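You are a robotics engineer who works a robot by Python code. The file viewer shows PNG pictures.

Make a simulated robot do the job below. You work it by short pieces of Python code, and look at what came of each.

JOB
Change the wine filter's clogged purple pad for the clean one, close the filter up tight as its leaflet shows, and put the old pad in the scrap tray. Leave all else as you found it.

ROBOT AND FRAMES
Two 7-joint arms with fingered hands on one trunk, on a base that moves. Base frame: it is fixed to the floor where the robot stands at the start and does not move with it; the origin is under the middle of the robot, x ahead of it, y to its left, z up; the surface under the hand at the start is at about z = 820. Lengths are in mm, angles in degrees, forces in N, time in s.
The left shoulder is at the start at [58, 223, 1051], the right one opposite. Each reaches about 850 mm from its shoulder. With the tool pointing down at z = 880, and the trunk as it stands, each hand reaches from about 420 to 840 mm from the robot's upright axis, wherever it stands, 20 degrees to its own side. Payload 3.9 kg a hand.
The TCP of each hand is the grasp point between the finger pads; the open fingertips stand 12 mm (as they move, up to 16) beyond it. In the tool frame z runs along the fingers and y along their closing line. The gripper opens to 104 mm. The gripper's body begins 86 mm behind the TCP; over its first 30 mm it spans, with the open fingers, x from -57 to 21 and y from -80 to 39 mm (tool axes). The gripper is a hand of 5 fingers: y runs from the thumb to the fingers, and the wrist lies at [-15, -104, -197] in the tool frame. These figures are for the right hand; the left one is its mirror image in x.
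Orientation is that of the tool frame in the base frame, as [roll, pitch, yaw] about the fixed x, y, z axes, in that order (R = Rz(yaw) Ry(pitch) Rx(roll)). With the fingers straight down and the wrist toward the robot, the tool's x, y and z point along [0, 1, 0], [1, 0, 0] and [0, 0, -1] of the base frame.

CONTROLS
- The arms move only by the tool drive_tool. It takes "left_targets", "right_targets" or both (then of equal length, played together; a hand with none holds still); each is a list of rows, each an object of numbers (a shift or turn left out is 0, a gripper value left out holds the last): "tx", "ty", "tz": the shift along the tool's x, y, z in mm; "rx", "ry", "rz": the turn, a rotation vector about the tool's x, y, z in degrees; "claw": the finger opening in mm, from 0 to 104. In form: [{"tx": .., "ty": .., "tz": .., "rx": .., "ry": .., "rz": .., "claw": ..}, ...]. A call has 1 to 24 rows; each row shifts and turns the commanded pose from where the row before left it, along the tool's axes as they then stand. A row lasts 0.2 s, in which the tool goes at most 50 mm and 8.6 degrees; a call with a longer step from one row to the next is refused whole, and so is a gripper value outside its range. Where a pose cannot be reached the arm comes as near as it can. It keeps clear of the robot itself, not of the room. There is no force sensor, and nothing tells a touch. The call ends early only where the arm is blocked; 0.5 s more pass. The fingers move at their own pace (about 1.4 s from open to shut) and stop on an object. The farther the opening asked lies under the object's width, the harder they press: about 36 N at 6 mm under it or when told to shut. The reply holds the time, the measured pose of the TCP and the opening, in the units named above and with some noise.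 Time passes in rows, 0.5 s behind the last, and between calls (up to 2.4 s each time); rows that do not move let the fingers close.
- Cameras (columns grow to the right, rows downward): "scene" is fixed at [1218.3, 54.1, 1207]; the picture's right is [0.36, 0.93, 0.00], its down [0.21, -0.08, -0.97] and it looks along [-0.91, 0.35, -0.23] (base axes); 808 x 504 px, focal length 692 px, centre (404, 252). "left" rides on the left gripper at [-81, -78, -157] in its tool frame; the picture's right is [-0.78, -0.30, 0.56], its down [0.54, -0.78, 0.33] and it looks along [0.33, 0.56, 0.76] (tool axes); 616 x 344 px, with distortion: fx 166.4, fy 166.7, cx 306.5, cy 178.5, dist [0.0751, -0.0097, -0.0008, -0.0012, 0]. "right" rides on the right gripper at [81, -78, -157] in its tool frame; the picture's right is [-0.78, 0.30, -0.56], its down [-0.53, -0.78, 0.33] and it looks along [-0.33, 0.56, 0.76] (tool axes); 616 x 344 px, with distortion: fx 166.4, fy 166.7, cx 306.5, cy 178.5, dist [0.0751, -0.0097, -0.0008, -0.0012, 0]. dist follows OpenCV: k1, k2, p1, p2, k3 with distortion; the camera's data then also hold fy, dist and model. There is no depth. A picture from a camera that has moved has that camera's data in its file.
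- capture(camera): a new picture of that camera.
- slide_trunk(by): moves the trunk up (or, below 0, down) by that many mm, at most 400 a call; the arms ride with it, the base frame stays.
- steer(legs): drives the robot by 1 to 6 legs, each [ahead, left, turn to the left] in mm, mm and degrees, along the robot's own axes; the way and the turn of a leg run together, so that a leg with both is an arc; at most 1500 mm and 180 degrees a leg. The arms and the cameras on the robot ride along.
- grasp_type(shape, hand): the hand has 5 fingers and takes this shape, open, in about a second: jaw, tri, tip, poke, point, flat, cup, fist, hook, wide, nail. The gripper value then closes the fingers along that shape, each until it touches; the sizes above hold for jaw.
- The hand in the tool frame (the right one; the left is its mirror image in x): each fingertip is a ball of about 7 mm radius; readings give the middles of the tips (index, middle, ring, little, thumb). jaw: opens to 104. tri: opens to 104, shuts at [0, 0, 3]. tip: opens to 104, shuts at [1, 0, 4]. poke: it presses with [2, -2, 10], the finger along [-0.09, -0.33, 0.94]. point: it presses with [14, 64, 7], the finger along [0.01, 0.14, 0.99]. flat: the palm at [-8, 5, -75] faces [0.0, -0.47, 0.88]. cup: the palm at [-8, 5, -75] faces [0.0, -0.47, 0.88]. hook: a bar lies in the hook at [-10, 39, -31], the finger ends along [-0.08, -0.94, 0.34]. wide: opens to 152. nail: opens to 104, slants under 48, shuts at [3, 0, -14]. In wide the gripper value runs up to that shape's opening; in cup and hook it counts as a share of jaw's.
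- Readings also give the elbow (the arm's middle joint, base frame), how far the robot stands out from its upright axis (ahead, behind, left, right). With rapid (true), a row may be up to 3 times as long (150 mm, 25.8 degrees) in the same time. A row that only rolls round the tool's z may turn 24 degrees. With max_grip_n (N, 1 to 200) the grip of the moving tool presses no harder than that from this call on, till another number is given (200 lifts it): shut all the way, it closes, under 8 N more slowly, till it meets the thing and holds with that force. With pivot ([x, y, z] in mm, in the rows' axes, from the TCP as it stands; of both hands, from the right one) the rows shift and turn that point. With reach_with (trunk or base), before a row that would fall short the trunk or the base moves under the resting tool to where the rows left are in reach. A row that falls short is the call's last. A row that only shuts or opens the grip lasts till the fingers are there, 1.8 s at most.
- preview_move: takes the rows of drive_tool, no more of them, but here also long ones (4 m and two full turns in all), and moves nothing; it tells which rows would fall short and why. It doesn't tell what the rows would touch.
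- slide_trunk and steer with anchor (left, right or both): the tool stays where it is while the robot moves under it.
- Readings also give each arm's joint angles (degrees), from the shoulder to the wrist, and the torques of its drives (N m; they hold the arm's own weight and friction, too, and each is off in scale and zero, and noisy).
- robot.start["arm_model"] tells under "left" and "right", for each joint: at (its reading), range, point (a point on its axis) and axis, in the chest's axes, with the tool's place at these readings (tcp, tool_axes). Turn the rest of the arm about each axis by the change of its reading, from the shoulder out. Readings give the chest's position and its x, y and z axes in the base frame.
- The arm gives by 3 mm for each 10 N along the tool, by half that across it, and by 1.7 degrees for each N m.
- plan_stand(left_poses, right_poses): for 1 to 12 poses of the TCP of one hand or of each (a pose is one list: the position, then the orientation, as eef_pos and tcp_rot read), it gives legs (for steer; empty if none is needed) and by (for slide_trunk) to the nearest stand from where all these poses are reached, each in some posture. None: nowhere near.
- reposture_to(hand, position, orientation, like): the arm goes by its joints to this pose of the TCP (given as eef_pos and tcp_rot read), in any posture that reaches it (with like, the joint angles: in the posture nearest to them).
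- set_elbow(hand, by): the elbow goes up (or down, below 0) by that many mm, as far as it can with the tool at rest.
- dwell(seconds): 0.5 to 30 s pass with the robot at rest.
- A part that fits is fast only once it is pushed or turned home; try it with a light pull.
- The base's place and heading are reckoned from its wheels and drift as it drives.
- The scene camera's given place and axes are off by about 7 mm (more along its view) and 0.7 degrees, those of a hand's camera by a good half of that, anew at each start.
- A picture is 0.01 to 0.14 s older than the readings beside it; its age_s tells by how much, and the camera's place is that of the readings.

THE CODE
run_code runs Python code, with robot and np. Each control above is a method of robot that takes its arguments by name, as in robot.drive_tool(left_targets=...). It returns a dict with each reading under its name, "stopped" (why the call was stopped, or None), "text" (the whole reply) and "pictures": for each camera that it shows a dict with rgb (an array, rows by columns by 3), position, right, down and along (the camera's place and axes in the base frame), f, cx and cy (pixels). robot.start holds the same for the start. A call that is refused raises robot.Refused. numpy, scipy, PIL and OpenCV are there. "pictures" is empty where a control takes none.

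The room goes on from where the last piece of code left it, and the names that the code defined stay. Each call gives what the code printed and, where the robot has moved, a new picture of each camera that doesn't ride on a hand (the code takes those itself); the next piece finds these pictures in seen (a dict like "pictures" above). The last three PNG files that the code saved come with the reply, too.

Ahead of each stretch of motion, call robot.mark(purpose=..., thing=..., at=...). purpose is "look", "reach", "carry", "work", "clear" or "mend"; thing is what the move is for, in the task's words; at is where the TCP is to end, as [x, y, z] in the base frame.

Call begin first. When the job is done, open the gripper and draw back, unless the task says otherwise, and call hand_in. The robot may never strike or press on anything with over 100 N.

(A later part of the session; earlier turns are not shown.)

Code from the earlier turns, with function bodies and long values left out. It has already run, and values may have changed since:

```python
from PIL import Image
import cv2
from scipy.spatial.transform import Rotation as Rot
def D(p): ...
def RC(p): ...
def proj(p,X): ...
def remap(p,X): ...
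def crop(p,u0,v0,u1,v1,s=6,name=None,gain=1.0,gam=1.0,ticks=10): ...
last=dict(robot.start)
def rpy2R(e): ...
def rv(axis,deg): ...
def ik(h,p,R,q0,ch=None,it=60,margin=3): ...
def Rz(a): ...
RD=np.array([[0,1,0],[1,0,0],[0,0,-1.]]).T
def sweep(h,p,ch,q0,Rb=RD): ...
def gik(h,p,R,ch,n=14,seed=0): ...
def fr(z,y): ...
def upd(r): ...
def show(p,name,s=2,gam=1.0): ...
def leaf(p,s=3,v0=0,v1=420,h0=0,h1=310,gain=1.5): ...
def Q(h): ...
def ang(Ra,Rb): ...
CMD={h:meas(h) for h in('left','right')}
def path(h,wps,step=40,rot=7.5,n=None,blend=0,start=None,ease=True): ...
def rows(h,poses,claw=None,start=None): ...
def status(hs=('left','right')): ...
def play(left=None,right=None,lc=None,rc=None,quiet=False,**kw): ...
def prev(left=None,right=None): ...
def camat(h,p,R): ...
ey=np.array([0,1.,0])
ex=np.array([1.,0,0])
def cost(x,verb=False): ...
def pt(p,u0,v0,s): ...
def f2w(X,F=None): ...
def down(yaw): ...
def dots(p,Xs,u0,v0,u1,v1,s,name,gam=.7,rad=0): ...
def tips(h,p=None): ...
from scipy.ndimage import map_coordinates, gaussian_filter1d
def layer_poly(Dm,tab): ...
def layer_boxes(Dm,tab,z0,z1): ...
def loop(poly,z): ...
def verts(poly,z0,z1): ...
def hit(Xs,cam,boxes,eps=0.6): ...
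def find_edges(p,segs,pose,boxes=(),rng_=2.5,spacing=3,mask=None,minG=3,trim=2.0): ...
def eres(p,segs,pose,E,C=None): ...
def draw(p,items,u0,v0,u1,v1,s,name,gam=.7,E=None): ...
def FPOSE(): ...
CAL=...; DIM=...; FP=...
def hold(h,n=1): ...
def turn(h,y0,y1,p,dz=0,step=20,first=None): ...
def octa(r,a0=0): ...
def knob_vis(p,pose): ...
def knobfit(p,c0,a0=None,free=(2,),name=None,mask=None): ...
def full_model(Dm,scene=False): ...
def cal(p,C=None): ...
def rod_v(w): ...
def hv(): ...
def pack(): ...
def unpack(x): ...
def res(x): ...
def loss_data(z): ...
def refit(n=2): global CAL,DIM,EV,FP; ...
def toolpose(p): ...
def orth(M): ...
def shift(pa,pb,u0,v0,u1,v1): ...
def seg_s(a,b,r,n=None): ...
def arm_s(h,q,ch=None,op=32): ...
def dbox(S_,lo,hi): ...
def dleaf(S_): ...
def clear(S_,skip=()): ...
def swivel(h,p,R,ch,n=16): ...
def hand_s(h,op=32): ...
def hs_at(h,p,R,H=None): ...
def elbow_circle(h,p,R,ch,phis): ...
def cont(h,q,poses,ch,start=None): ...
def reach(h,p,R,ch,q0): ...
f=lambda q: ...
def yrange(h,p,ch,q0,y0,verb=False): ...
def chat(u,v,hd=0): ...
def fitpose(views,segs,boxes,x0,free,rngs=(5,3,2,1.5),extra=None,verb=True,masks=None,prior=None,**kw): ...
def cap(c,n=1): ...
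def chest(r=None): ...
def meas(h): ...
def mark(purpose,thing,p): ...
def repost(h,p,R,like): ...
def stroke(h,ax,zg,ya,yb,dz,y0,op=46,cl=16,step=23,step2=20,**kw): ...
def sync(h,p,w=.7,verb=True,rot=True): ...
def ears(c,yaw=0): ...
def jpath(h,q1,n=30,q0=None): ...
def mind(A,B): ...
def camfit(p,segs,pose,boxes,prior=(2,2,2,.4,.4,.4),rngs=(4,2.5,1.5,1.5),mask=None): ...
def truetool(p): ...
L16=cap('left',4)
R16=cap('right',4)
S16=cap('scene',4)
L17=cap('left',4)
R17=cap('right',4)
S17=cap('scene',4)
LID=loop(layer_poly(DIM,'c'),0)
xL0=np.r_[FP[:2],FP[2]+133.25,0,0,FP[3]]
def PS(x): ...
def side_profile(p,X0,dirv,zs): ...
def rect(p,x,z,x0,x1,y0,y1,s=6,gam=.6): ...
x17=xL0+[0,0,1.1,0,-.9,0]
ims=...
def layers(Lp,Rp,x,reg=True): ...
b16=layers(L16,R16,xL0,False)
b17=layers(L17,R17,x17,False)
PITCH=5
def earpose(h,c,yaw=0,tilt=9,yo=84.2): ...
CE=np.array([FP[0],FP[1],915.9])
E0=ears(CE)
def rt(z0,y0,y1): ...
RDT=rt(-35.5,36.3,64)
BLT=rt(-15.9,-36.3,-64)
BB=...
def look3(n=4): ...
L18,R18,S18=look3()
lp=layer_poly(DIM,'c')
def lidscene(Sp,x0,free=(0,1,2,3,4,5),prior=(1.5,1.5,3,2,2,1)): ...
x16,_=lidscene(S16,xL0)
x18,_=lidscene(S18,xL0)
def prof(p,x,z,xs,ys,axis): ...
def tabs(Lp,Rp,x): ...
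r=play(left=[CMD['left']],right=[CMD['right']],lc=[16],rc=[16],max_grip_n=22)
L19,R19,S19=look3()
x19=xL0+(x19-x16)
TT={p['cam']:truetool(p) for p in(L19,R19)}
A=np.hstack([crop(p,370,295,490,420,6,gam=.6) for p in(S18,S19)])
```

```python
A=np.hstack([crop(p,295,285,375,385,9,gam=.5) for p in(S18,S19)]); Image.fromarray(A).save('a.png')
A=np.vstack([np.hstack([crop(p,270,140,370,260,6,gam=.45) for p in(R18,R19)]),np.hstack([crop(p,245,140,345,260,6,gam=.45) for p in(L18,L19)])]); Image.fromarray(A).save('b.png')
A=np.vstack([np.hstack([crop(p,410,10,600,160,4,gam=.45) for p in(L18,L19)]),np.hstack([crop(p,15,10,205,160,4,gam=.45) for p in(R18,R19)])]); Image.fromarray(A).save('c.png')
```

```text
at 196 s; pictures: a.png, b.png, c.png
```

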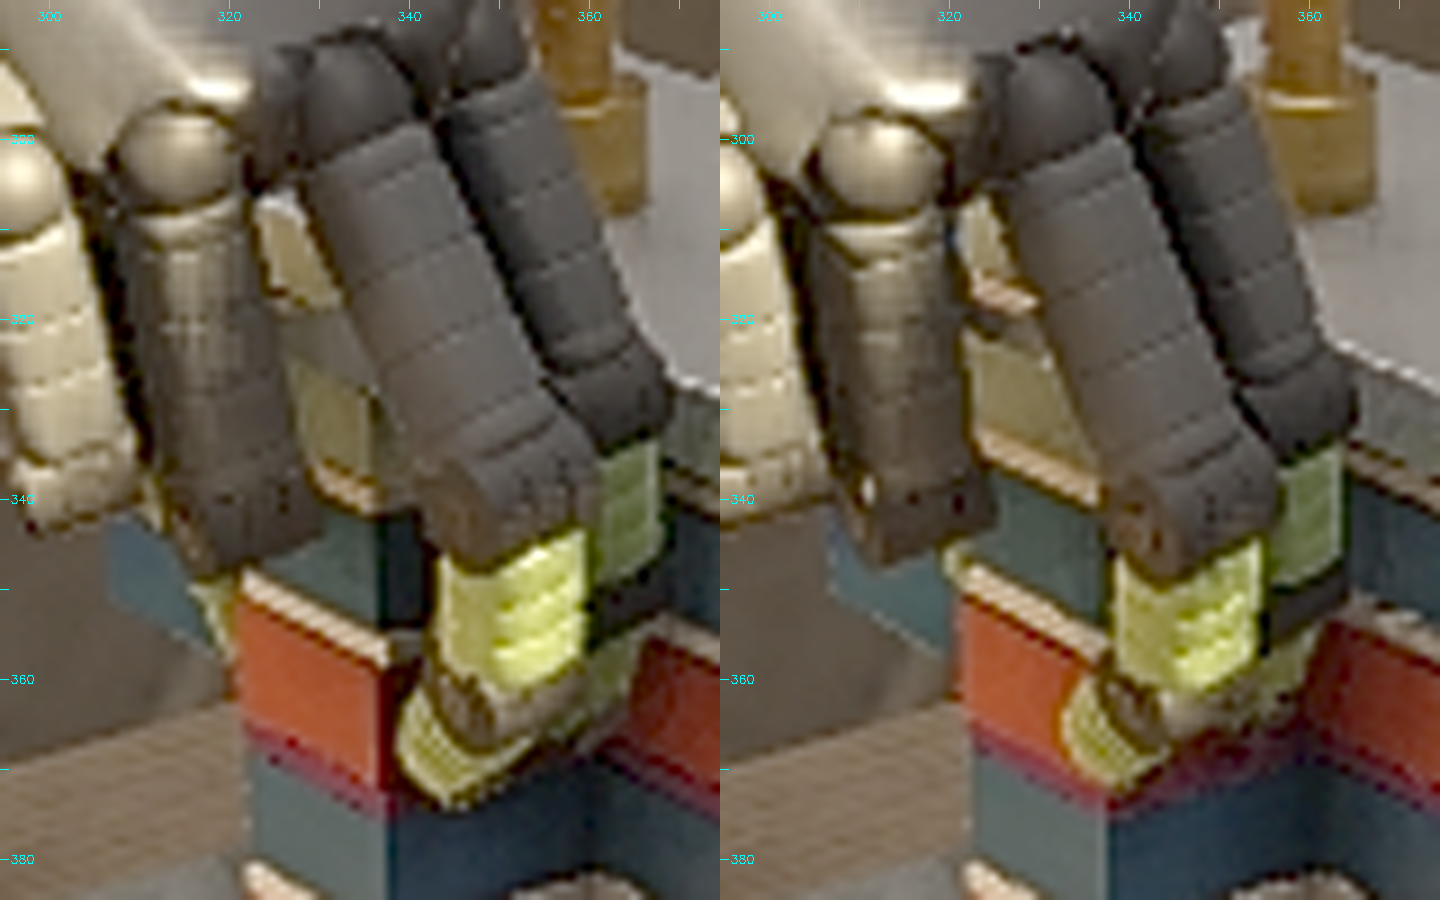

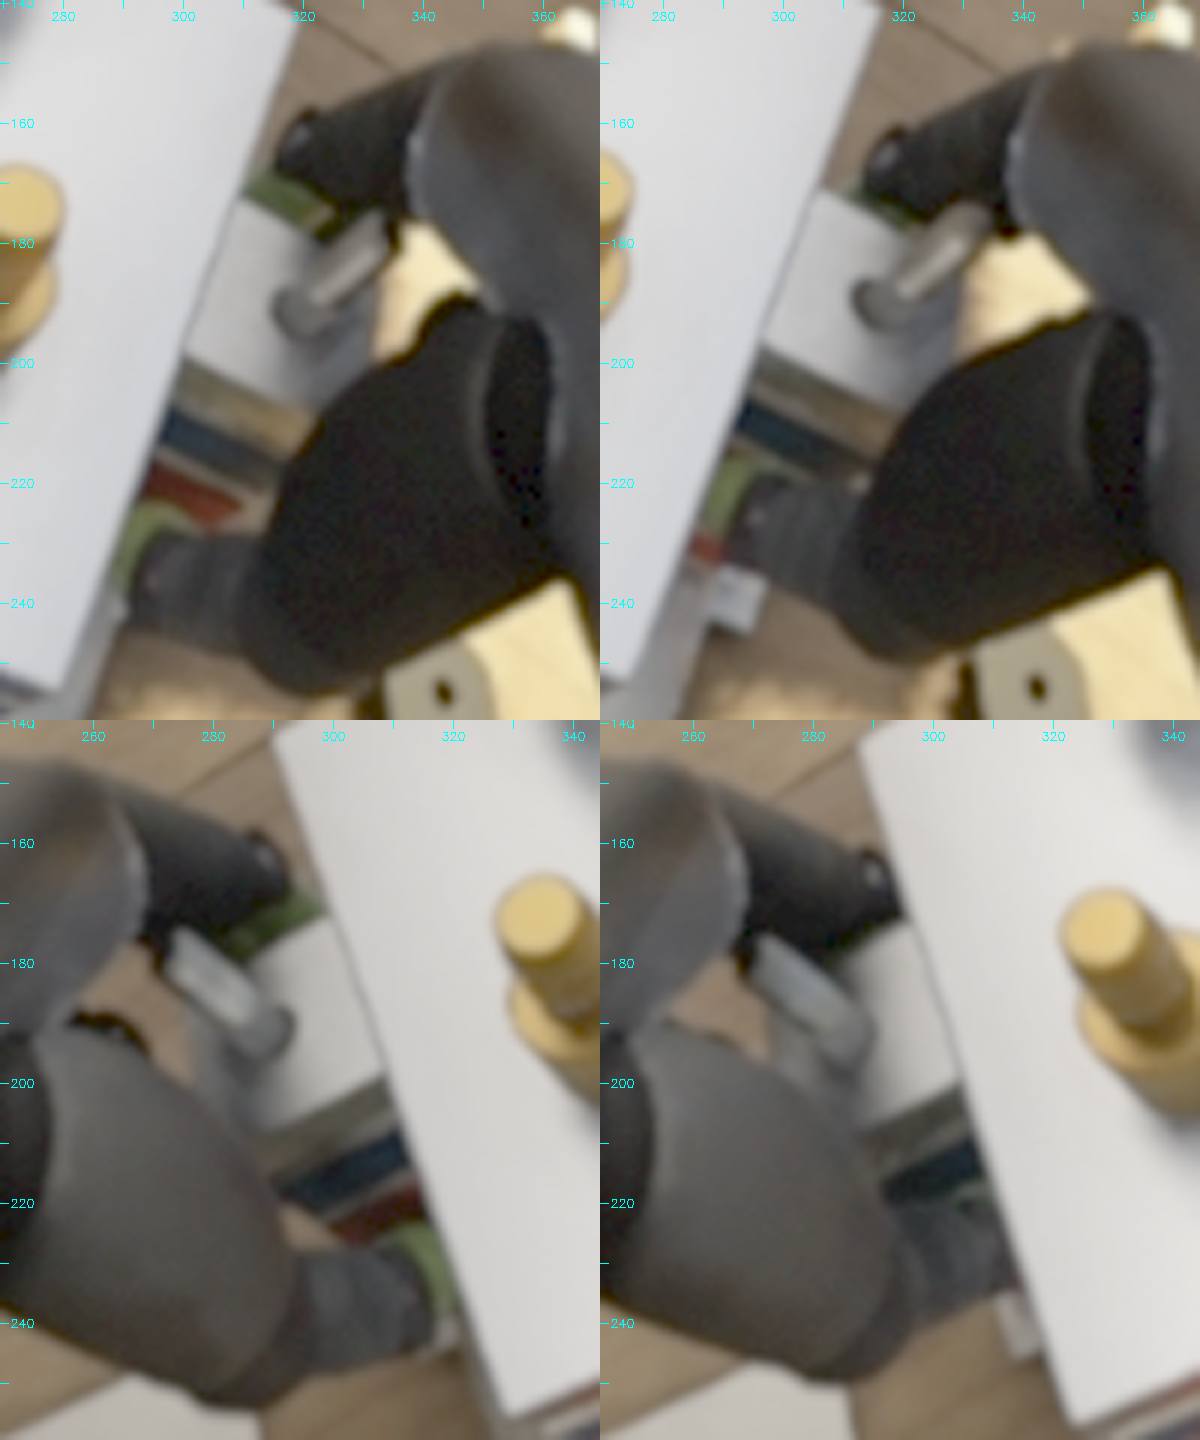

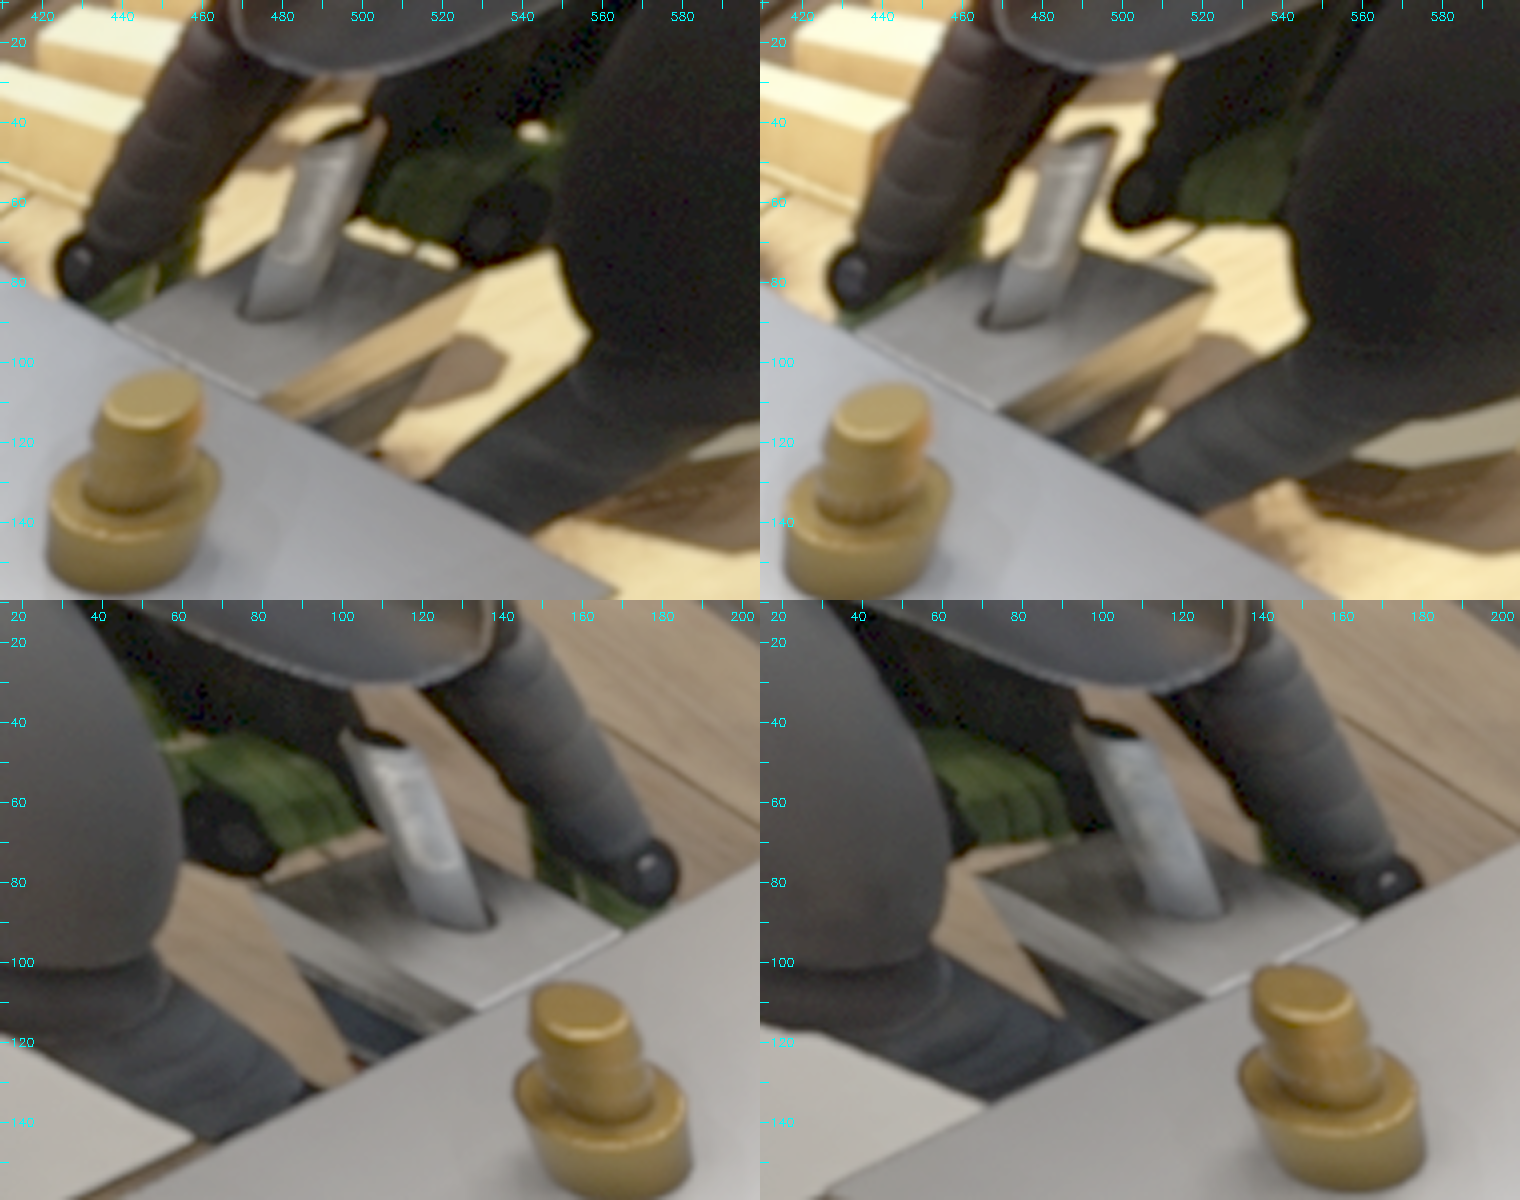

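```python
def both(d=(0,0,0),rot=(0,0,0),piv=None,n=1,dl=(0,0,0),dr=(0,0,0),start=None):
    """rigid move of both hands: shift d, turn rot (deg, table axes) about piv"""
    st=start or dict(CMD); piv=(st['left'][0]+st['right'][0])/2 if piv is None else np.array(piv,float); out={'left':[],'right':[]}
    for i in range(1,n+1):
        t=i/n; Rr=rod_v(np.radians(rot)*t)
        for h,e in(('left',dl),('right',dr)): out[h].append((piv+Rr@(st[h][0]-piv)+(np.array(d,float)+e)*t,Rr@st[h][1]))
    return out
def report(x0,name='a.png',n=4):
    Lp,Rp,Sp=look3(n); xs,_=lidscene(Sp,x0+(x16-xL0)); x=xs-(x16-xL0); print('lid (scene) rel. seat',x-xL0)
    for p in(Lp,Rp): camfit(p,LID,PS(x),BB,prior=(9,9,9,2,2,2),rngs=(7,4,2.5,1.5))
    tabs(Lp,Rp,x); TT={p['cam']:truetool(p) for p in(Lp,Rp)}
    print(np.array([y for h in TT for y in (tips(h,TT[h])[[0,1,4]]-x[:3])@PS(x)[1]])+[0,0,51.2])
    u_,v_=proj(cal(Sp),x[:3]).astype(int); crop(Sp,u_-110,v_-70,u_+110,v_+110,6,name,gam=.6); return Lp,Rp,Sp,x
mark('carry','upper plates',CE+[0,0,98])
tq0={h:np.array(last[h+'_joint torques']) for h in CMD}
r=play(**both((0,0,8),n=3),lc=16,rc=16,max_grip_n=12); print(r['left_fingertips'],r['right_fingertips'])
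L20,R20,S20,x20=report(xL0+[0,0,7,0,0,0])
```

```text
left at [546.82 245.72 919.2 ] err [ 0.89 -0.35 -4.7 ] rot err [ 0.17  0.16 -0.03] grip 19.8 q [ 101.   40. -108.  117.   50.  -51.   79.] tq [18.68, 1.83, 11.43, -1.07, -1.13, 0.34, 0.05]
right at [546.09  73.44 921.2 ] err [ 0.15 -4.23 -2.7 ] rot err [ 0.03  0.26 -0.15] grip 20.3 q [ 90.  38. -95. 131.  41. -95. 114.] tq [12.33, -0.15, 11.33, 0.88, -2.05, 0.19, 0.15]
[[-8.0, 17.5, 4.2], [8.3, 17.1, 4.4], [25.6, -3.5, -65.4], [38.2, -5.0, -70.4], [-0.5, -18.9, 3.2]] [[8.6, 17.9, 4.4], [-8.6, 16.3, 4.2], [-24.9, -4.7, -65.1], [-36.7, -5.1, -70.7], [1.4, -18.9, 3.7]]
fit [546.63 162.22 958.32   0.17  -1.23   0.19] n [77] med [0.08] sd [1.14 1.   0.49 0.13 0.14 0.28]
lid (scene) rel. seat [-0.06 -0.05  2.61  0.07 -1.45  0.19]
left camfit [ 0.72 -1.21  0.27  0.51  0.02  0.18] 257 med 0.2
right camfit [ 0.68 -0.95  1.51  0.13  0.09  0.42] 275 med 0.11
{'red_u': [-106.7, -106.7], 'blue_u': [-106.6, -106.3], 'red_v': [64.0, 63.9], 'blue_v': [-64.4, -64.0]}
[[ 16.41  74.39  11.01]
 [ 16.12  90.46   8.27]
 [-19.95  81.87   8.89]
 [ 18.1  -78.07  12.08]
 [ 16.65 -95.1    9.61]
 [-18.62 -85.34   9.68]]
at 198 s; pictures: scene, a.png
```

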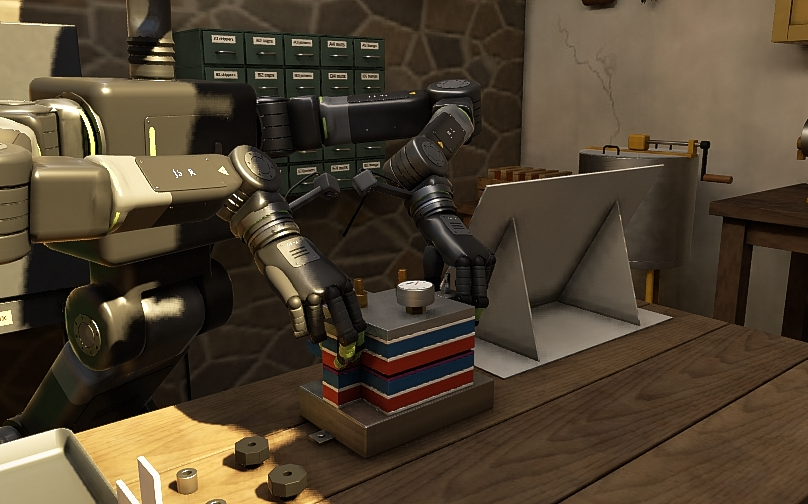

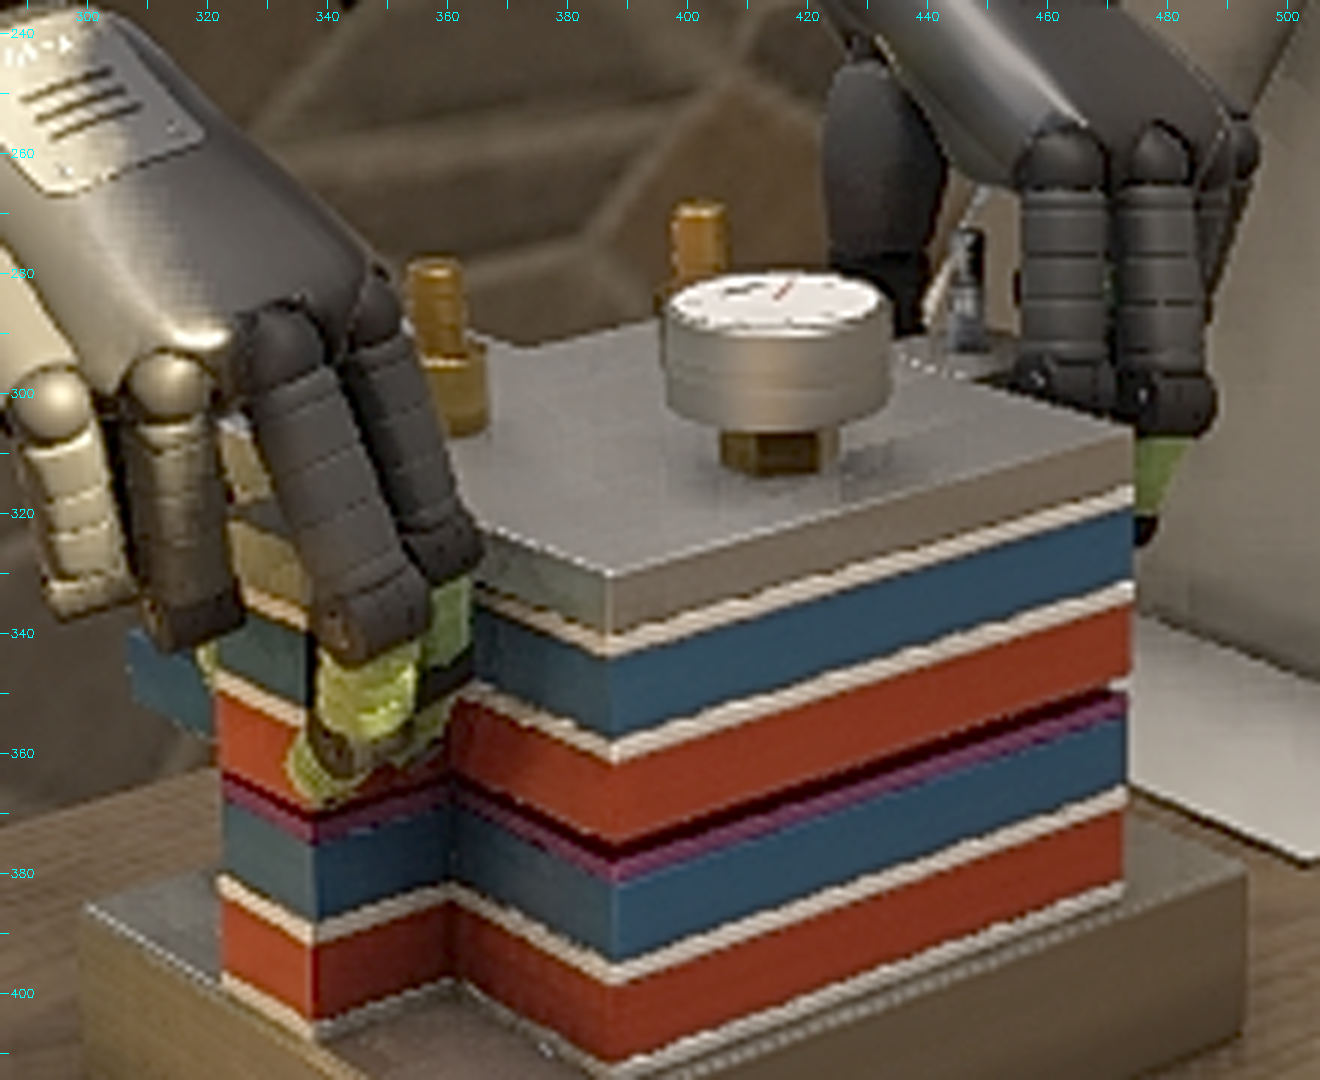

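```python
r=play(**both((0,0,10),rot=(0,1.3,0),n=3)); print(r['left_fingertips'],r['right_fingertips'])
L21,R21,S21,x21=report(xL0+[0,0,12.5,0,0,0])
r=upd(robot.dwell(seconds=2)); status(); print(r['left_fingertips'],r['right_fingertips'])
L22,R22,S22,x22=report(x21,'b.png')
```

```text
left at [546.1  245.44 930.8 ] err [ 0.16 -0.63 -3.1 ] rot err [-0.12 -0.25 -0.07] grip 18.5 q [ 103.   40. -107.  117.   54.  -52.   77.] tq [18.24, -1.17, 11.43, -1.26, -0.9, 0.62, 0.12]
right at [545.93  73.91 928.9 ] err [-0.01 -3.76 -5.  ] rot err [-0.08  0.24 -0.15] grip 19.8 q [ 90.  38. -94. 131.  44. -95. 113.] tq [12.64, -1.98, 11.99, 1.43, -2.07, 0.66, 0.16]
[[-8.9, 16.9, 3.4], [9.2, 17.5, 3.9], [25.1, -4.4, -65.7], [38.9, -4.9, -70.5], [-0.5, -18.9, 3.2]] [[8.6, 17.9, 4.4], [-7.6, 16.8, 3.6], [-24.9, -4.7, -65.1], [-38.9, -4.5, -70.2], [1.4, -18.9, 3.7]]
fit [546.59 162.02 968.07   0.83   0.14  -0.16] n [74] med [0.1] sd [1.16 1.05 0.48 0.14 0.14 0.36]
lid (scene) rel. seat [-0.1  -0.25 12.36  0.72 -0.08 -0.16]
left camfit [ 0.36 -0.83  0.04  0.24 -0.08 -0.22] 252 med 0.2
right camfit [-0.53  0.6   0.4   0.02 -0.09  0.19] 274 med 0.18
{'red_u': [-106.6, -106.6], 'blue_u': [-106.6, -106.4], 'red_v': [64.0, 63.8], 'blue_v': [-64.4, -64.0]}
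[[ 15.74  73.34  12.55]
 [ 16.49  91.1    9.05]
 [-19.94  81.52   9.07]
 [ 18.14 -77.97  12.56]
 [ 17.21 -94.13  11.07]
 [-18.54 -85.41  10.18]]
left at [546.03 245.25 931.  ] err [ 0.1  -0.82 -2.9 ] rot err [-0.22 -0.25 -0.07] grip 18.5 q [ 103.   40. -107.  117.   54.  -52.   77.] tq [17.8, -1.06, 11.0, -1.27, -0.73, 0.77, 0.18]
right at [545.01  74.01 930.3 ] err [-0.92 -3.66 -3.6 ] rot err [-0.18  0.14  0.04] grip 19.8 q [ 91.  38. -94. 131.  44. -95. 113.] tq [12.29, -1.79, 11.36, 0.93, -2.06, 0.83, 0.19]
[[-8.9, 16.9, 3.4], [9.2, 17.5, 3.9], [24.8, -4.2, -66.6], [38.9, -4.9, -70.5], [-0.5, -18.9, 3.2]] [[8.6, 17.9, 4.4], [-7.6, 16.8, 3.6], [-24.9, -4.7, -65.1], [-38.9, -4.5, -70.2], [1.4, -18.9, 3.7]]
fit [546.62 162.28 968.64   0.67   0.27  -0.34] n [74] med [0.1] sd [1.18 1.05 0.48 0.14 0.15 0.37]
lid (scene) rel. seat [-0.07  0.01 12.93  0.57  0.05 -0.34]
left camfit [-0.23 -1.08  0.08  0.25 -0.18 -0.3 ] 254 med 0.18
right camfit [-0.78  0.21  0.21  0.13 -0.14  0.13] 276 med 0.19
{'red_u': [-106.7, -106.7], 'blue_u': [-106.6, -106.4], 'red_v': [64.0, 63.8], 'blue_v': [-64.4, -64.0]}
[[ 15.68  73.18  12.58]
 [ 16.42  90.95   9.11]
 [-20.    81.33   9.07]
 [ 18.2  -78.06  12.56]
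 [ 17.31 -94.22  11.03]
 [-18.46 -85.57  10.08]]
at 201 s; pictures: scene, a.png, b.png
```

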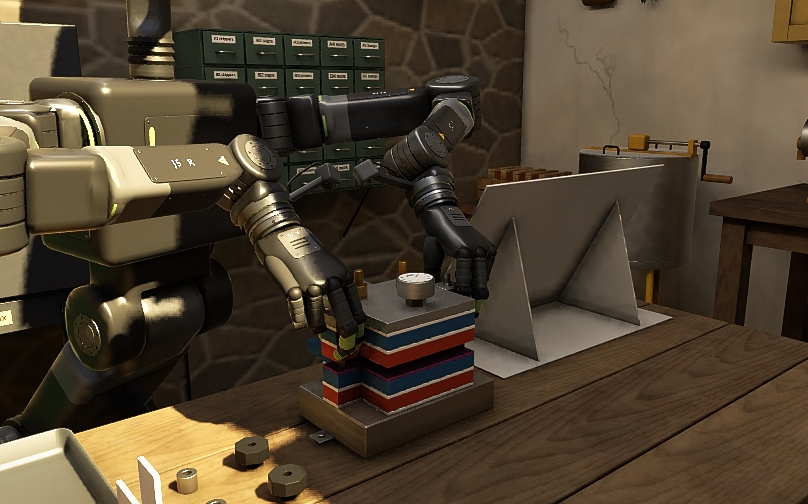

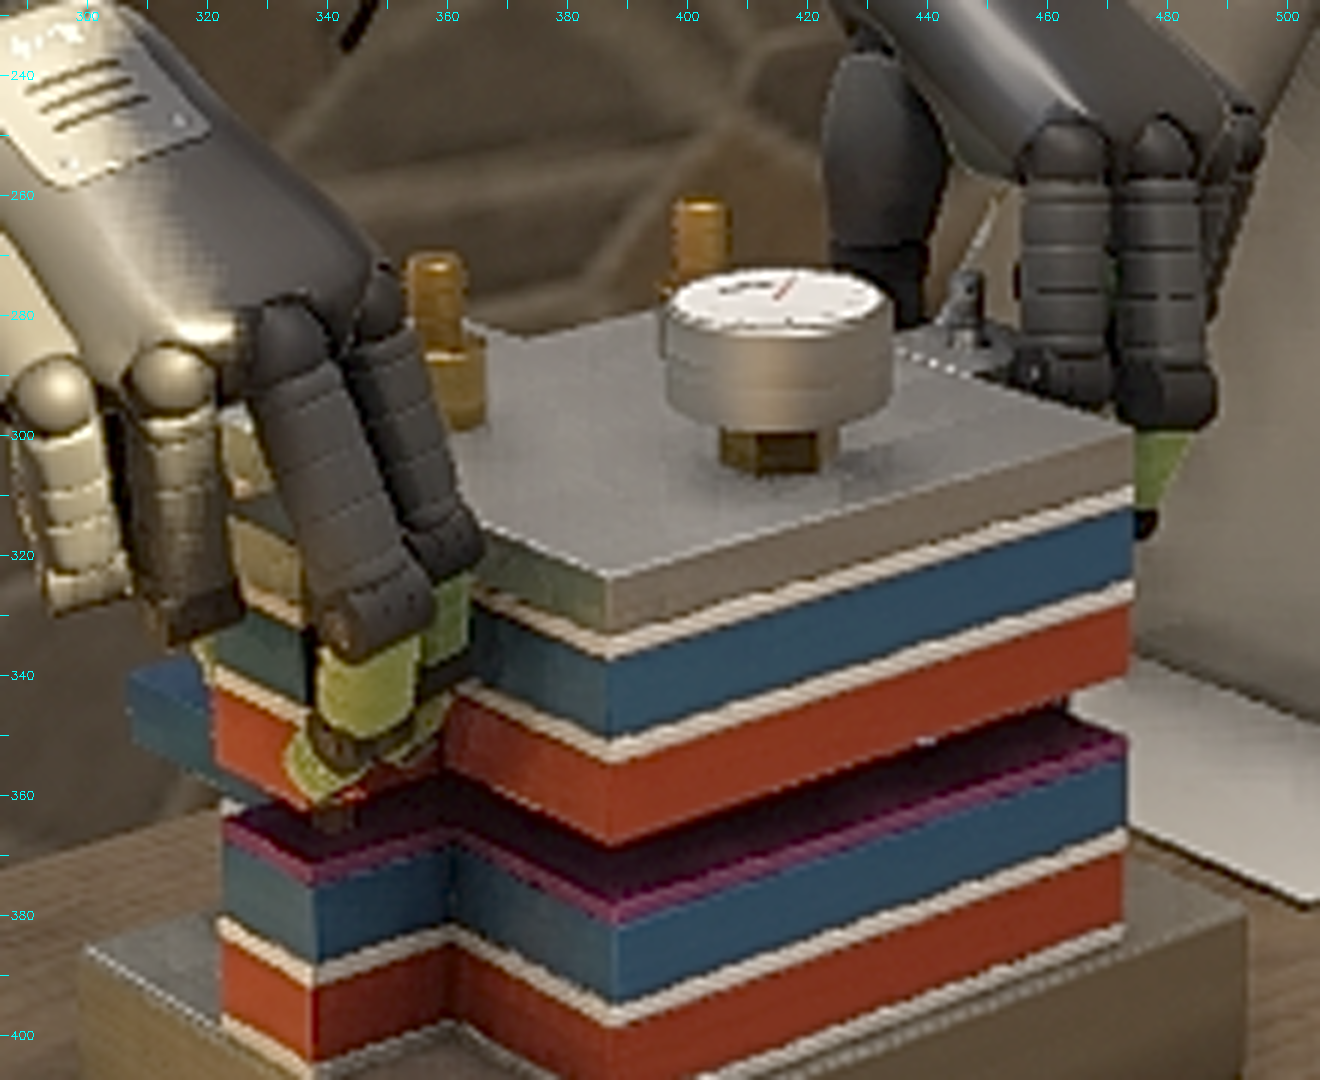

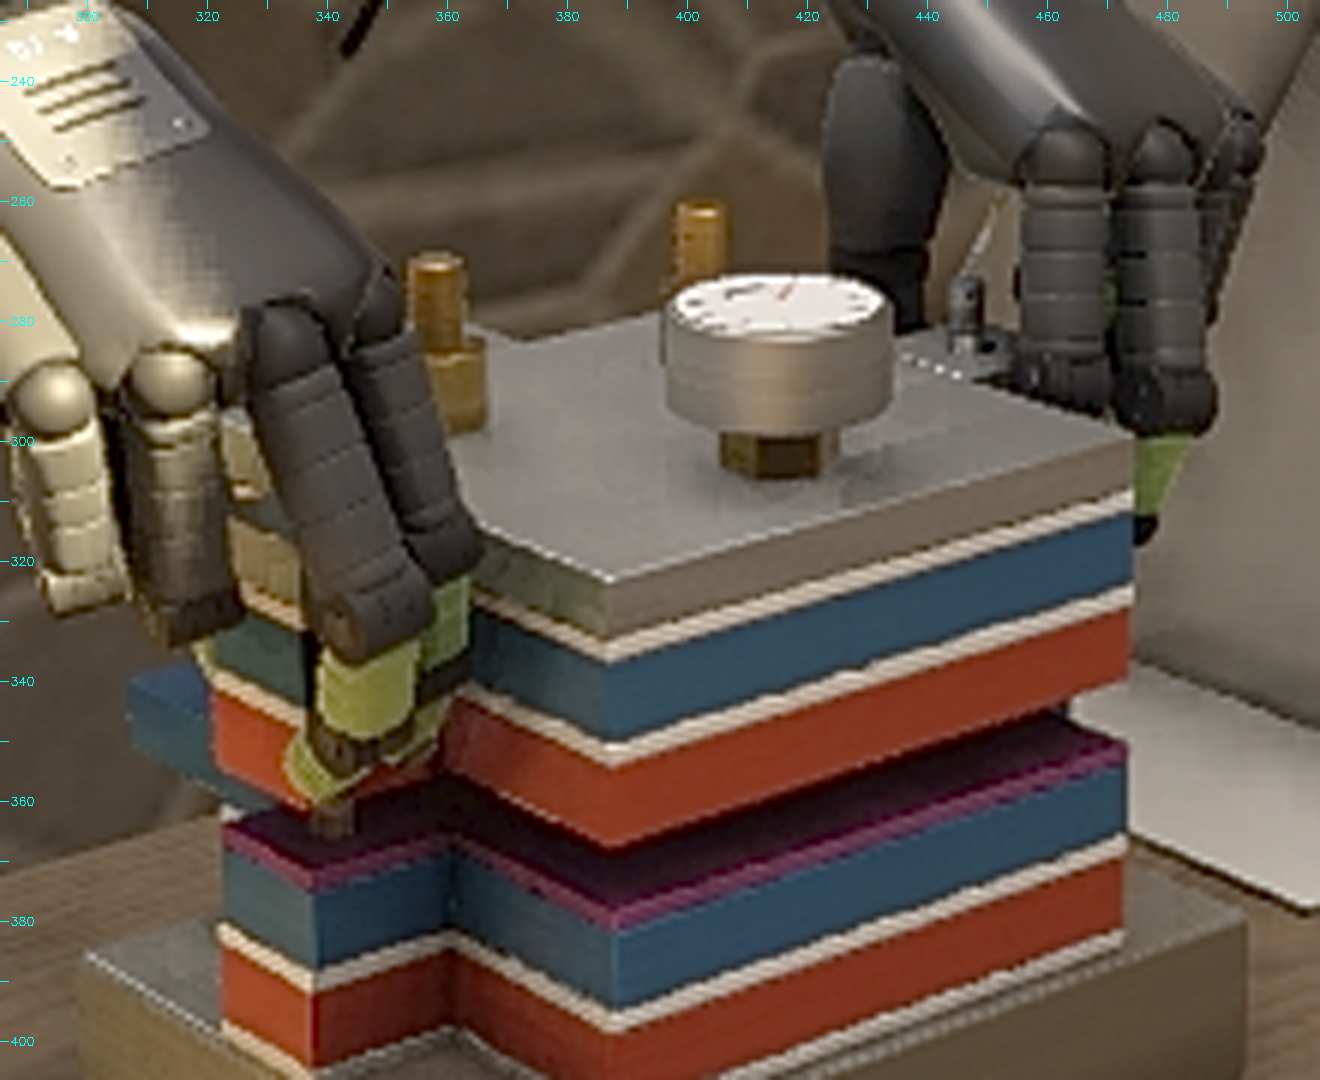

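```python
a_=both((0,0,12),rot=(-.55,0,0),n=2); b_=both((0,0,68),n=7,start={h:a_[h][-1] for h in a_})
r=play(left=a_['left']+b_['left'],right=a_['right']+b_['right']); print(r['left_fingertips'],r['right_fingertips'],r['left_elbow'])
L23,R23,S23,x23=report(xL0+[0,0,93,0,0,0]); show(L23,'b.png',gam=.75)
```

```text
left at [ 546.41  247.02 1013.7 ] err [0.47 0.95 0.61] rot err [ 0.03  0.05 -0.12] grip 19.1 q [ 112.   41. -102.  116.   69.  -56.   69.] tq [16.94, 0.74, 10.26, -3.07, -1.01, 0.49, 0.02]
right at [ 544.47   75.24 1015.7 ] err [-1.46 -2.44  0.99] rot err [ 0.07 -0.06  0.11] grip 20.2 q [100.  38. -85. 130.  58. -99. 108.] tq [11.9, 0.4, 9.82, -1.71, -1.65, -0.53, 0.11]
[[-8.9, 17.4, 3.9], [8.6, 16.6, 5.0], [26.2, -3.1, -65.5], [37.9, -4.2, -70.0], [1.5, -20.3, 2.9]] [[9.4, 18.5, 3.8], [-7.7, 16.2, 4.7], [-24.9, -4.7, -65.1], [-38.0, -5.1, -70.5], [4.0, -21.8, 2.8]] [60.8, 571.7, 1226.3]
fit [ 547.38  163.43 1050.76   -0.43   -0.63   -0.22] n [66] med [0.33] sd [2.62 2.55 0.73 0.19 0.17 0.43]
lid (scene) rel. seat [ 0.69  1.16 95.06 -0.54 -0.85 -0.21]
left camfit [-3.33 -2.8   0.64  0.69 -0.84  0.27] 167 med 0.16
right camfit [ 1.79 -2.66  1.9   0.7   0.09  0.87] 284 med 0.2
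{'red_u': [-107.1, -107.4], 'blue_u': [-106.6, -106.4], 'red_v': [66.8, 63.1], 'blue_v': [-60.6, -64.0]}
[[ 16.01  75.96  11.82]
 [ 15.2   93.03   7.79]
 [-21.73  86.1    9.88]
 [ 18.48 -78.8   13.6 ]
 [ 16.51 -95.61  10.13]
 [-21.73 -84.79  12.4 ]]
at 203 s; pictures: scene, a.png, b.png
```

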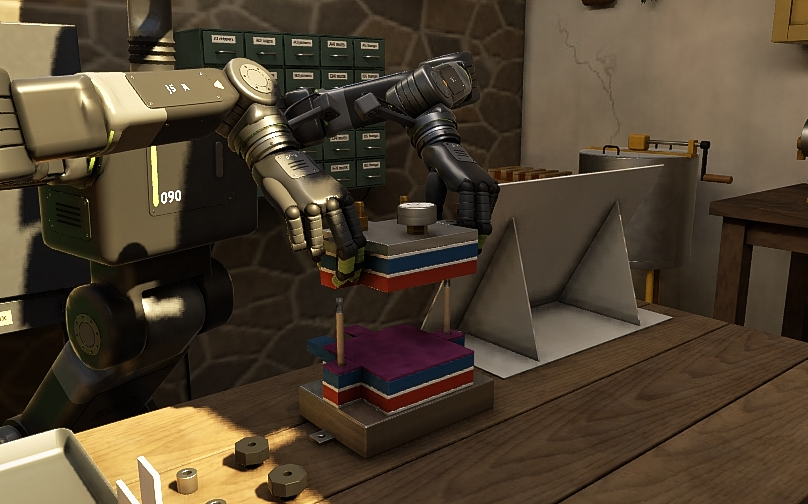

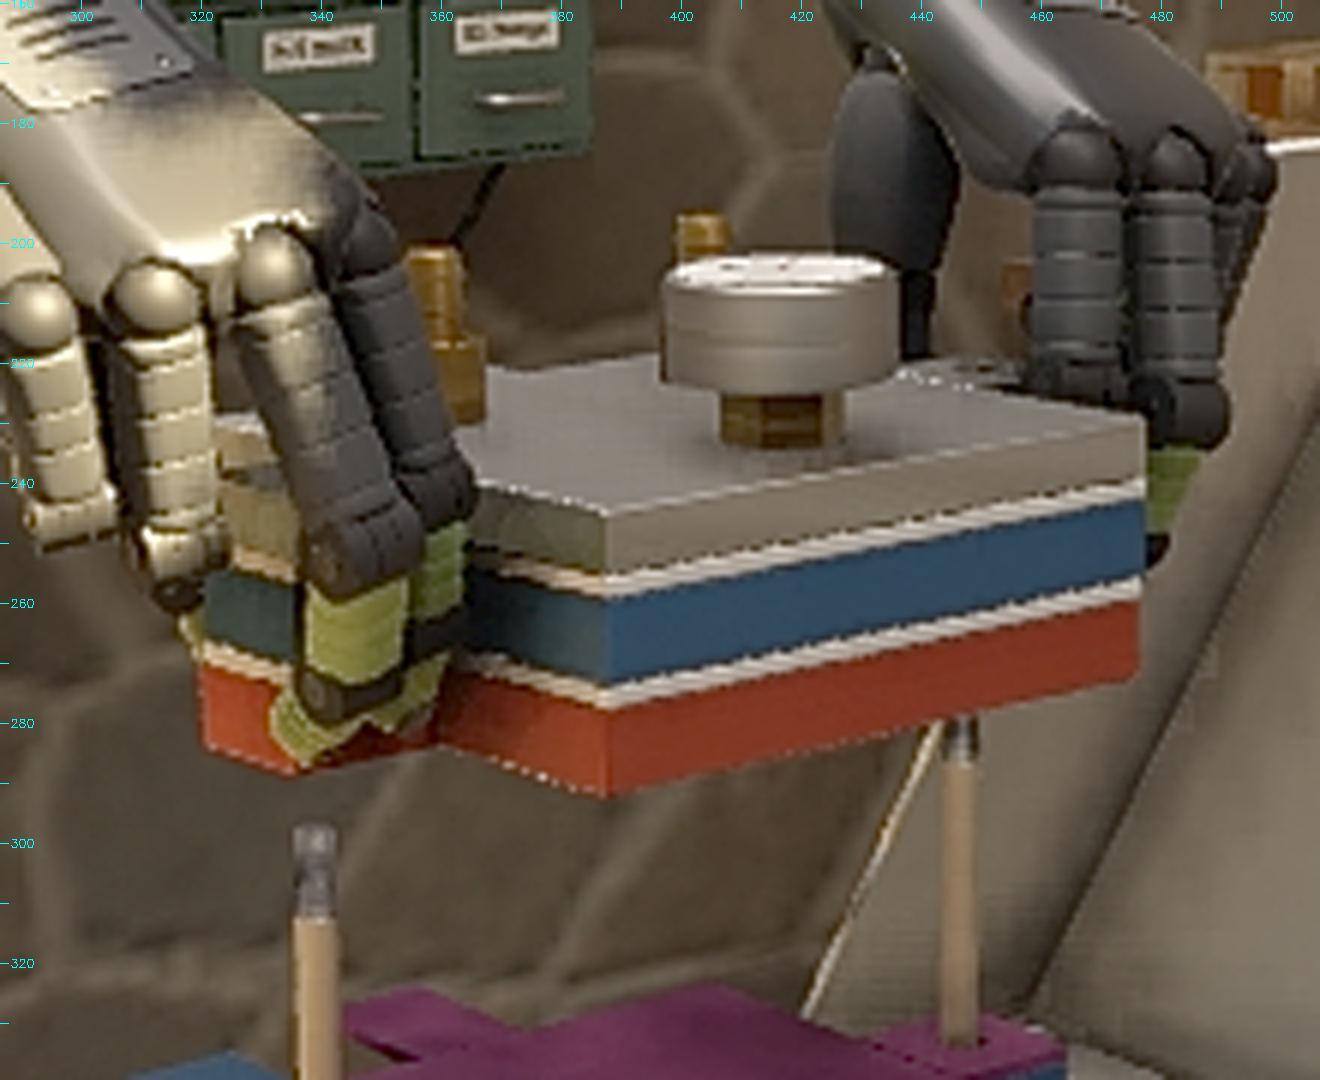

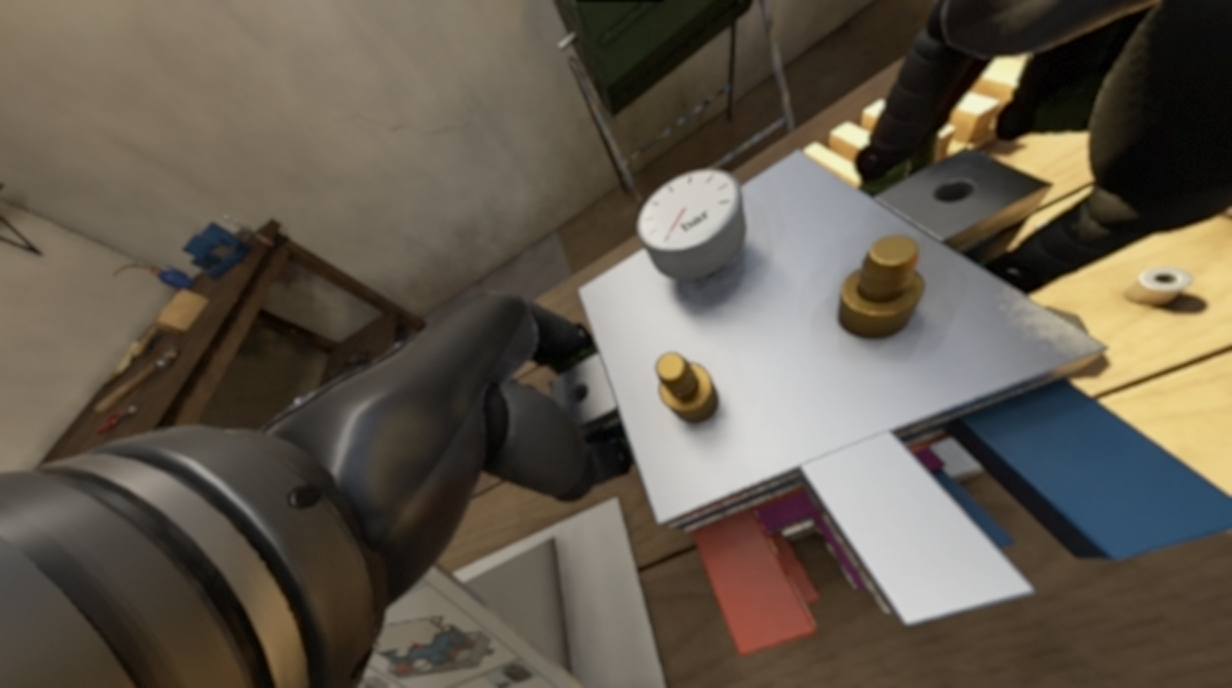

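```python
def lidhand(p,x0):
    CAL[id(p)]=np.zeros(6); best=None
    for d in([0,0,0],[2,0,0],[-2,0,0],[0,2,0],[0,-2,0]):
        x,E=fitpose([p],LID,BB,np.array(x0)+np.r_[d,0,0,0],range(6),rngs=(5,3,2,1.3),verb=False,prior=[30,30,30,10,10,10]); sc=np.sum(np.exp(-eres(p,LID,PS(x),E[0])**2/.3))
        if best is None or sc>best[0]: best=(sc,x)
    return best[1]
def report(x0,name='a.png',n=4,views=None):
    Lp,Rp,Sp=views or look3(n); xl=lidhand(Lp,x0); xr=lidhand(Rp,x0); xm=(xl+xr)/2
    print('left ',xl,'\nright',xr)
    for p in(Lp,Rp): 
        y=xl if p is Lp else xr; 
        # move the camera so that it sees the lid at xm
        Rd=PS(xm)[1]@PS(y)[1].T; pc=cal(p); pos=xm[:3]+Rd@(pc['position']-y[:3]); M=RC(pc)@Rd.T
        w=np.degrees(Rot.from_matrix(M@RC(p).T).as_rotvec()); CAL[id(p)]=np.r_[RC(p)@(pos-p['position']),w]-CAL[p['cam']]
    tabs(Lp,Rp,xm); TT={p['cam']:truetool(p) for p in(Lp,Rp)}
    print(np.array([y for h in TT for y in (tips(h,TT[h])[[0,1,4]]-xm[:3])@PS(xm)[1]])+[0,0,51.2])
    u_,v_=proj(cal(Sp),xm[:3]).astype(int); crop(Sp,max(0,u_-110),v_-70,min(808,u_+110),min(504,v_+110),6,name,gam=.6); return Lp,Rp,Sp,xm
print('on seat'); _=report(xL0,views=(L16,R16,S16)); xref=_[3]; print(xref-xL0)
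L23,R23,S23,x23=report(x23,views=(L23,R23,S23)); print(x23-xref)
def rigid(wps,x,**kw):
    """move the lid (pose x) through wps [(p,R)], both hands riding"""
    o,R=PS(x); pl=path('left',wps,start=(o,R),**kw)
    return {h:[(p+R1@R.T@(CMD[h][0]-o),R1@R.T@CMD[h][1]) for p,R1 in pl] for h in CMD},pl
tilt0=rpy2R(np.r_[(xref-xL0)[3:5],0])
zl=820+51.3
mv,pl=rigid([([700,120,x23[2]],Rz(25)@tilt0),([765,100,1010],Rz(35)@tilt0),([765,100,zl+22],Rz(35)@tilt0)],x23,step=24,rot=4.5,blend=25)
prev(**mv); print(len(pl))
B=np.array([(*q,-51.3,0) for q in layer_poly(DIM,'c')+[(-106,64),(-106,36),(-106,-64)]],float); B=np.concatenate([np.linspace(B[i],B[i+1],6) for i in range(len(B)-1)])
print([round(min(clear(hs_at('left',p,R,B)).values())) for p,R in pl])
```

```text
on seat
left  [546.89 160.64 955.22  -0.09  -0.2    0.05] 
right [544.71 160.82 955.59   0.2   -0.08  -0.14]
{'red_u': [-106.2, -106.3], 'blue_u': [-106.6, -106.4], 'red_v': [63.8, 63.9], 'blue_v': [-64.3, -63.7]}
[[ 17.62  75.01  10.49]
 [ 16.95  92.13   6.7 ]
 [-20.04  85.49   8.83]
 [ 17.63 -75.58  13.92]
 [ 15.43 -92.34  10.33]
 [-22.65 -81.06  12.85]]
[-0.13 -1.14  0.08  0.05 -0.14  0.04]
left  [ 545.29  166.14 1049.18   -0.25   -1.9    -0.57] 
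right [ 545.14  164.52 1051.48    0.14   -1.64   -0.67]
{'red_u': [-107.4, -107.4], 'blue_u': [-106.5, -106.4], 'red_v': [63.3, 63.1], 'blue_v': [-63.9, -63.9]}
[[ 15.75  72.58  12.26]
 [ 14.89  89.67   8.33]
 [-22.02  82.63  10.45]
 [ 18.47 -78.8   13.66]
 [ 16.49 -95.61  10.19]
 [-21.74 -84.78  12.43]]
[-0.59  4.6  94.93 -0.1  -1.63 -0.58]
every row is in reach
left fingertips at the last pose, as now bent (base frame): [[651.0, 390.0, 855.0], [636.0, 400.0, 851.0], [599.0, 398.0, 917.0], [588.0, 404.0, 919.0], [620.0, 365.0, 853.0]]
right fingertips at the last pose, as now bent (base frame): [[772.0, 298.0, 855.0], [784.0, 286.0, 852.0], [792.0, 252.0, 917.0], [803.0, 243.0, 920.0], [752.0, 263.0, 853.0]]
16
[15, 14, 14, 17, 14, 25, 41, 53, 64, 62, 48, 32, 26, 26, 26, 26]
at 203 s; pictures: scene, a.png
```

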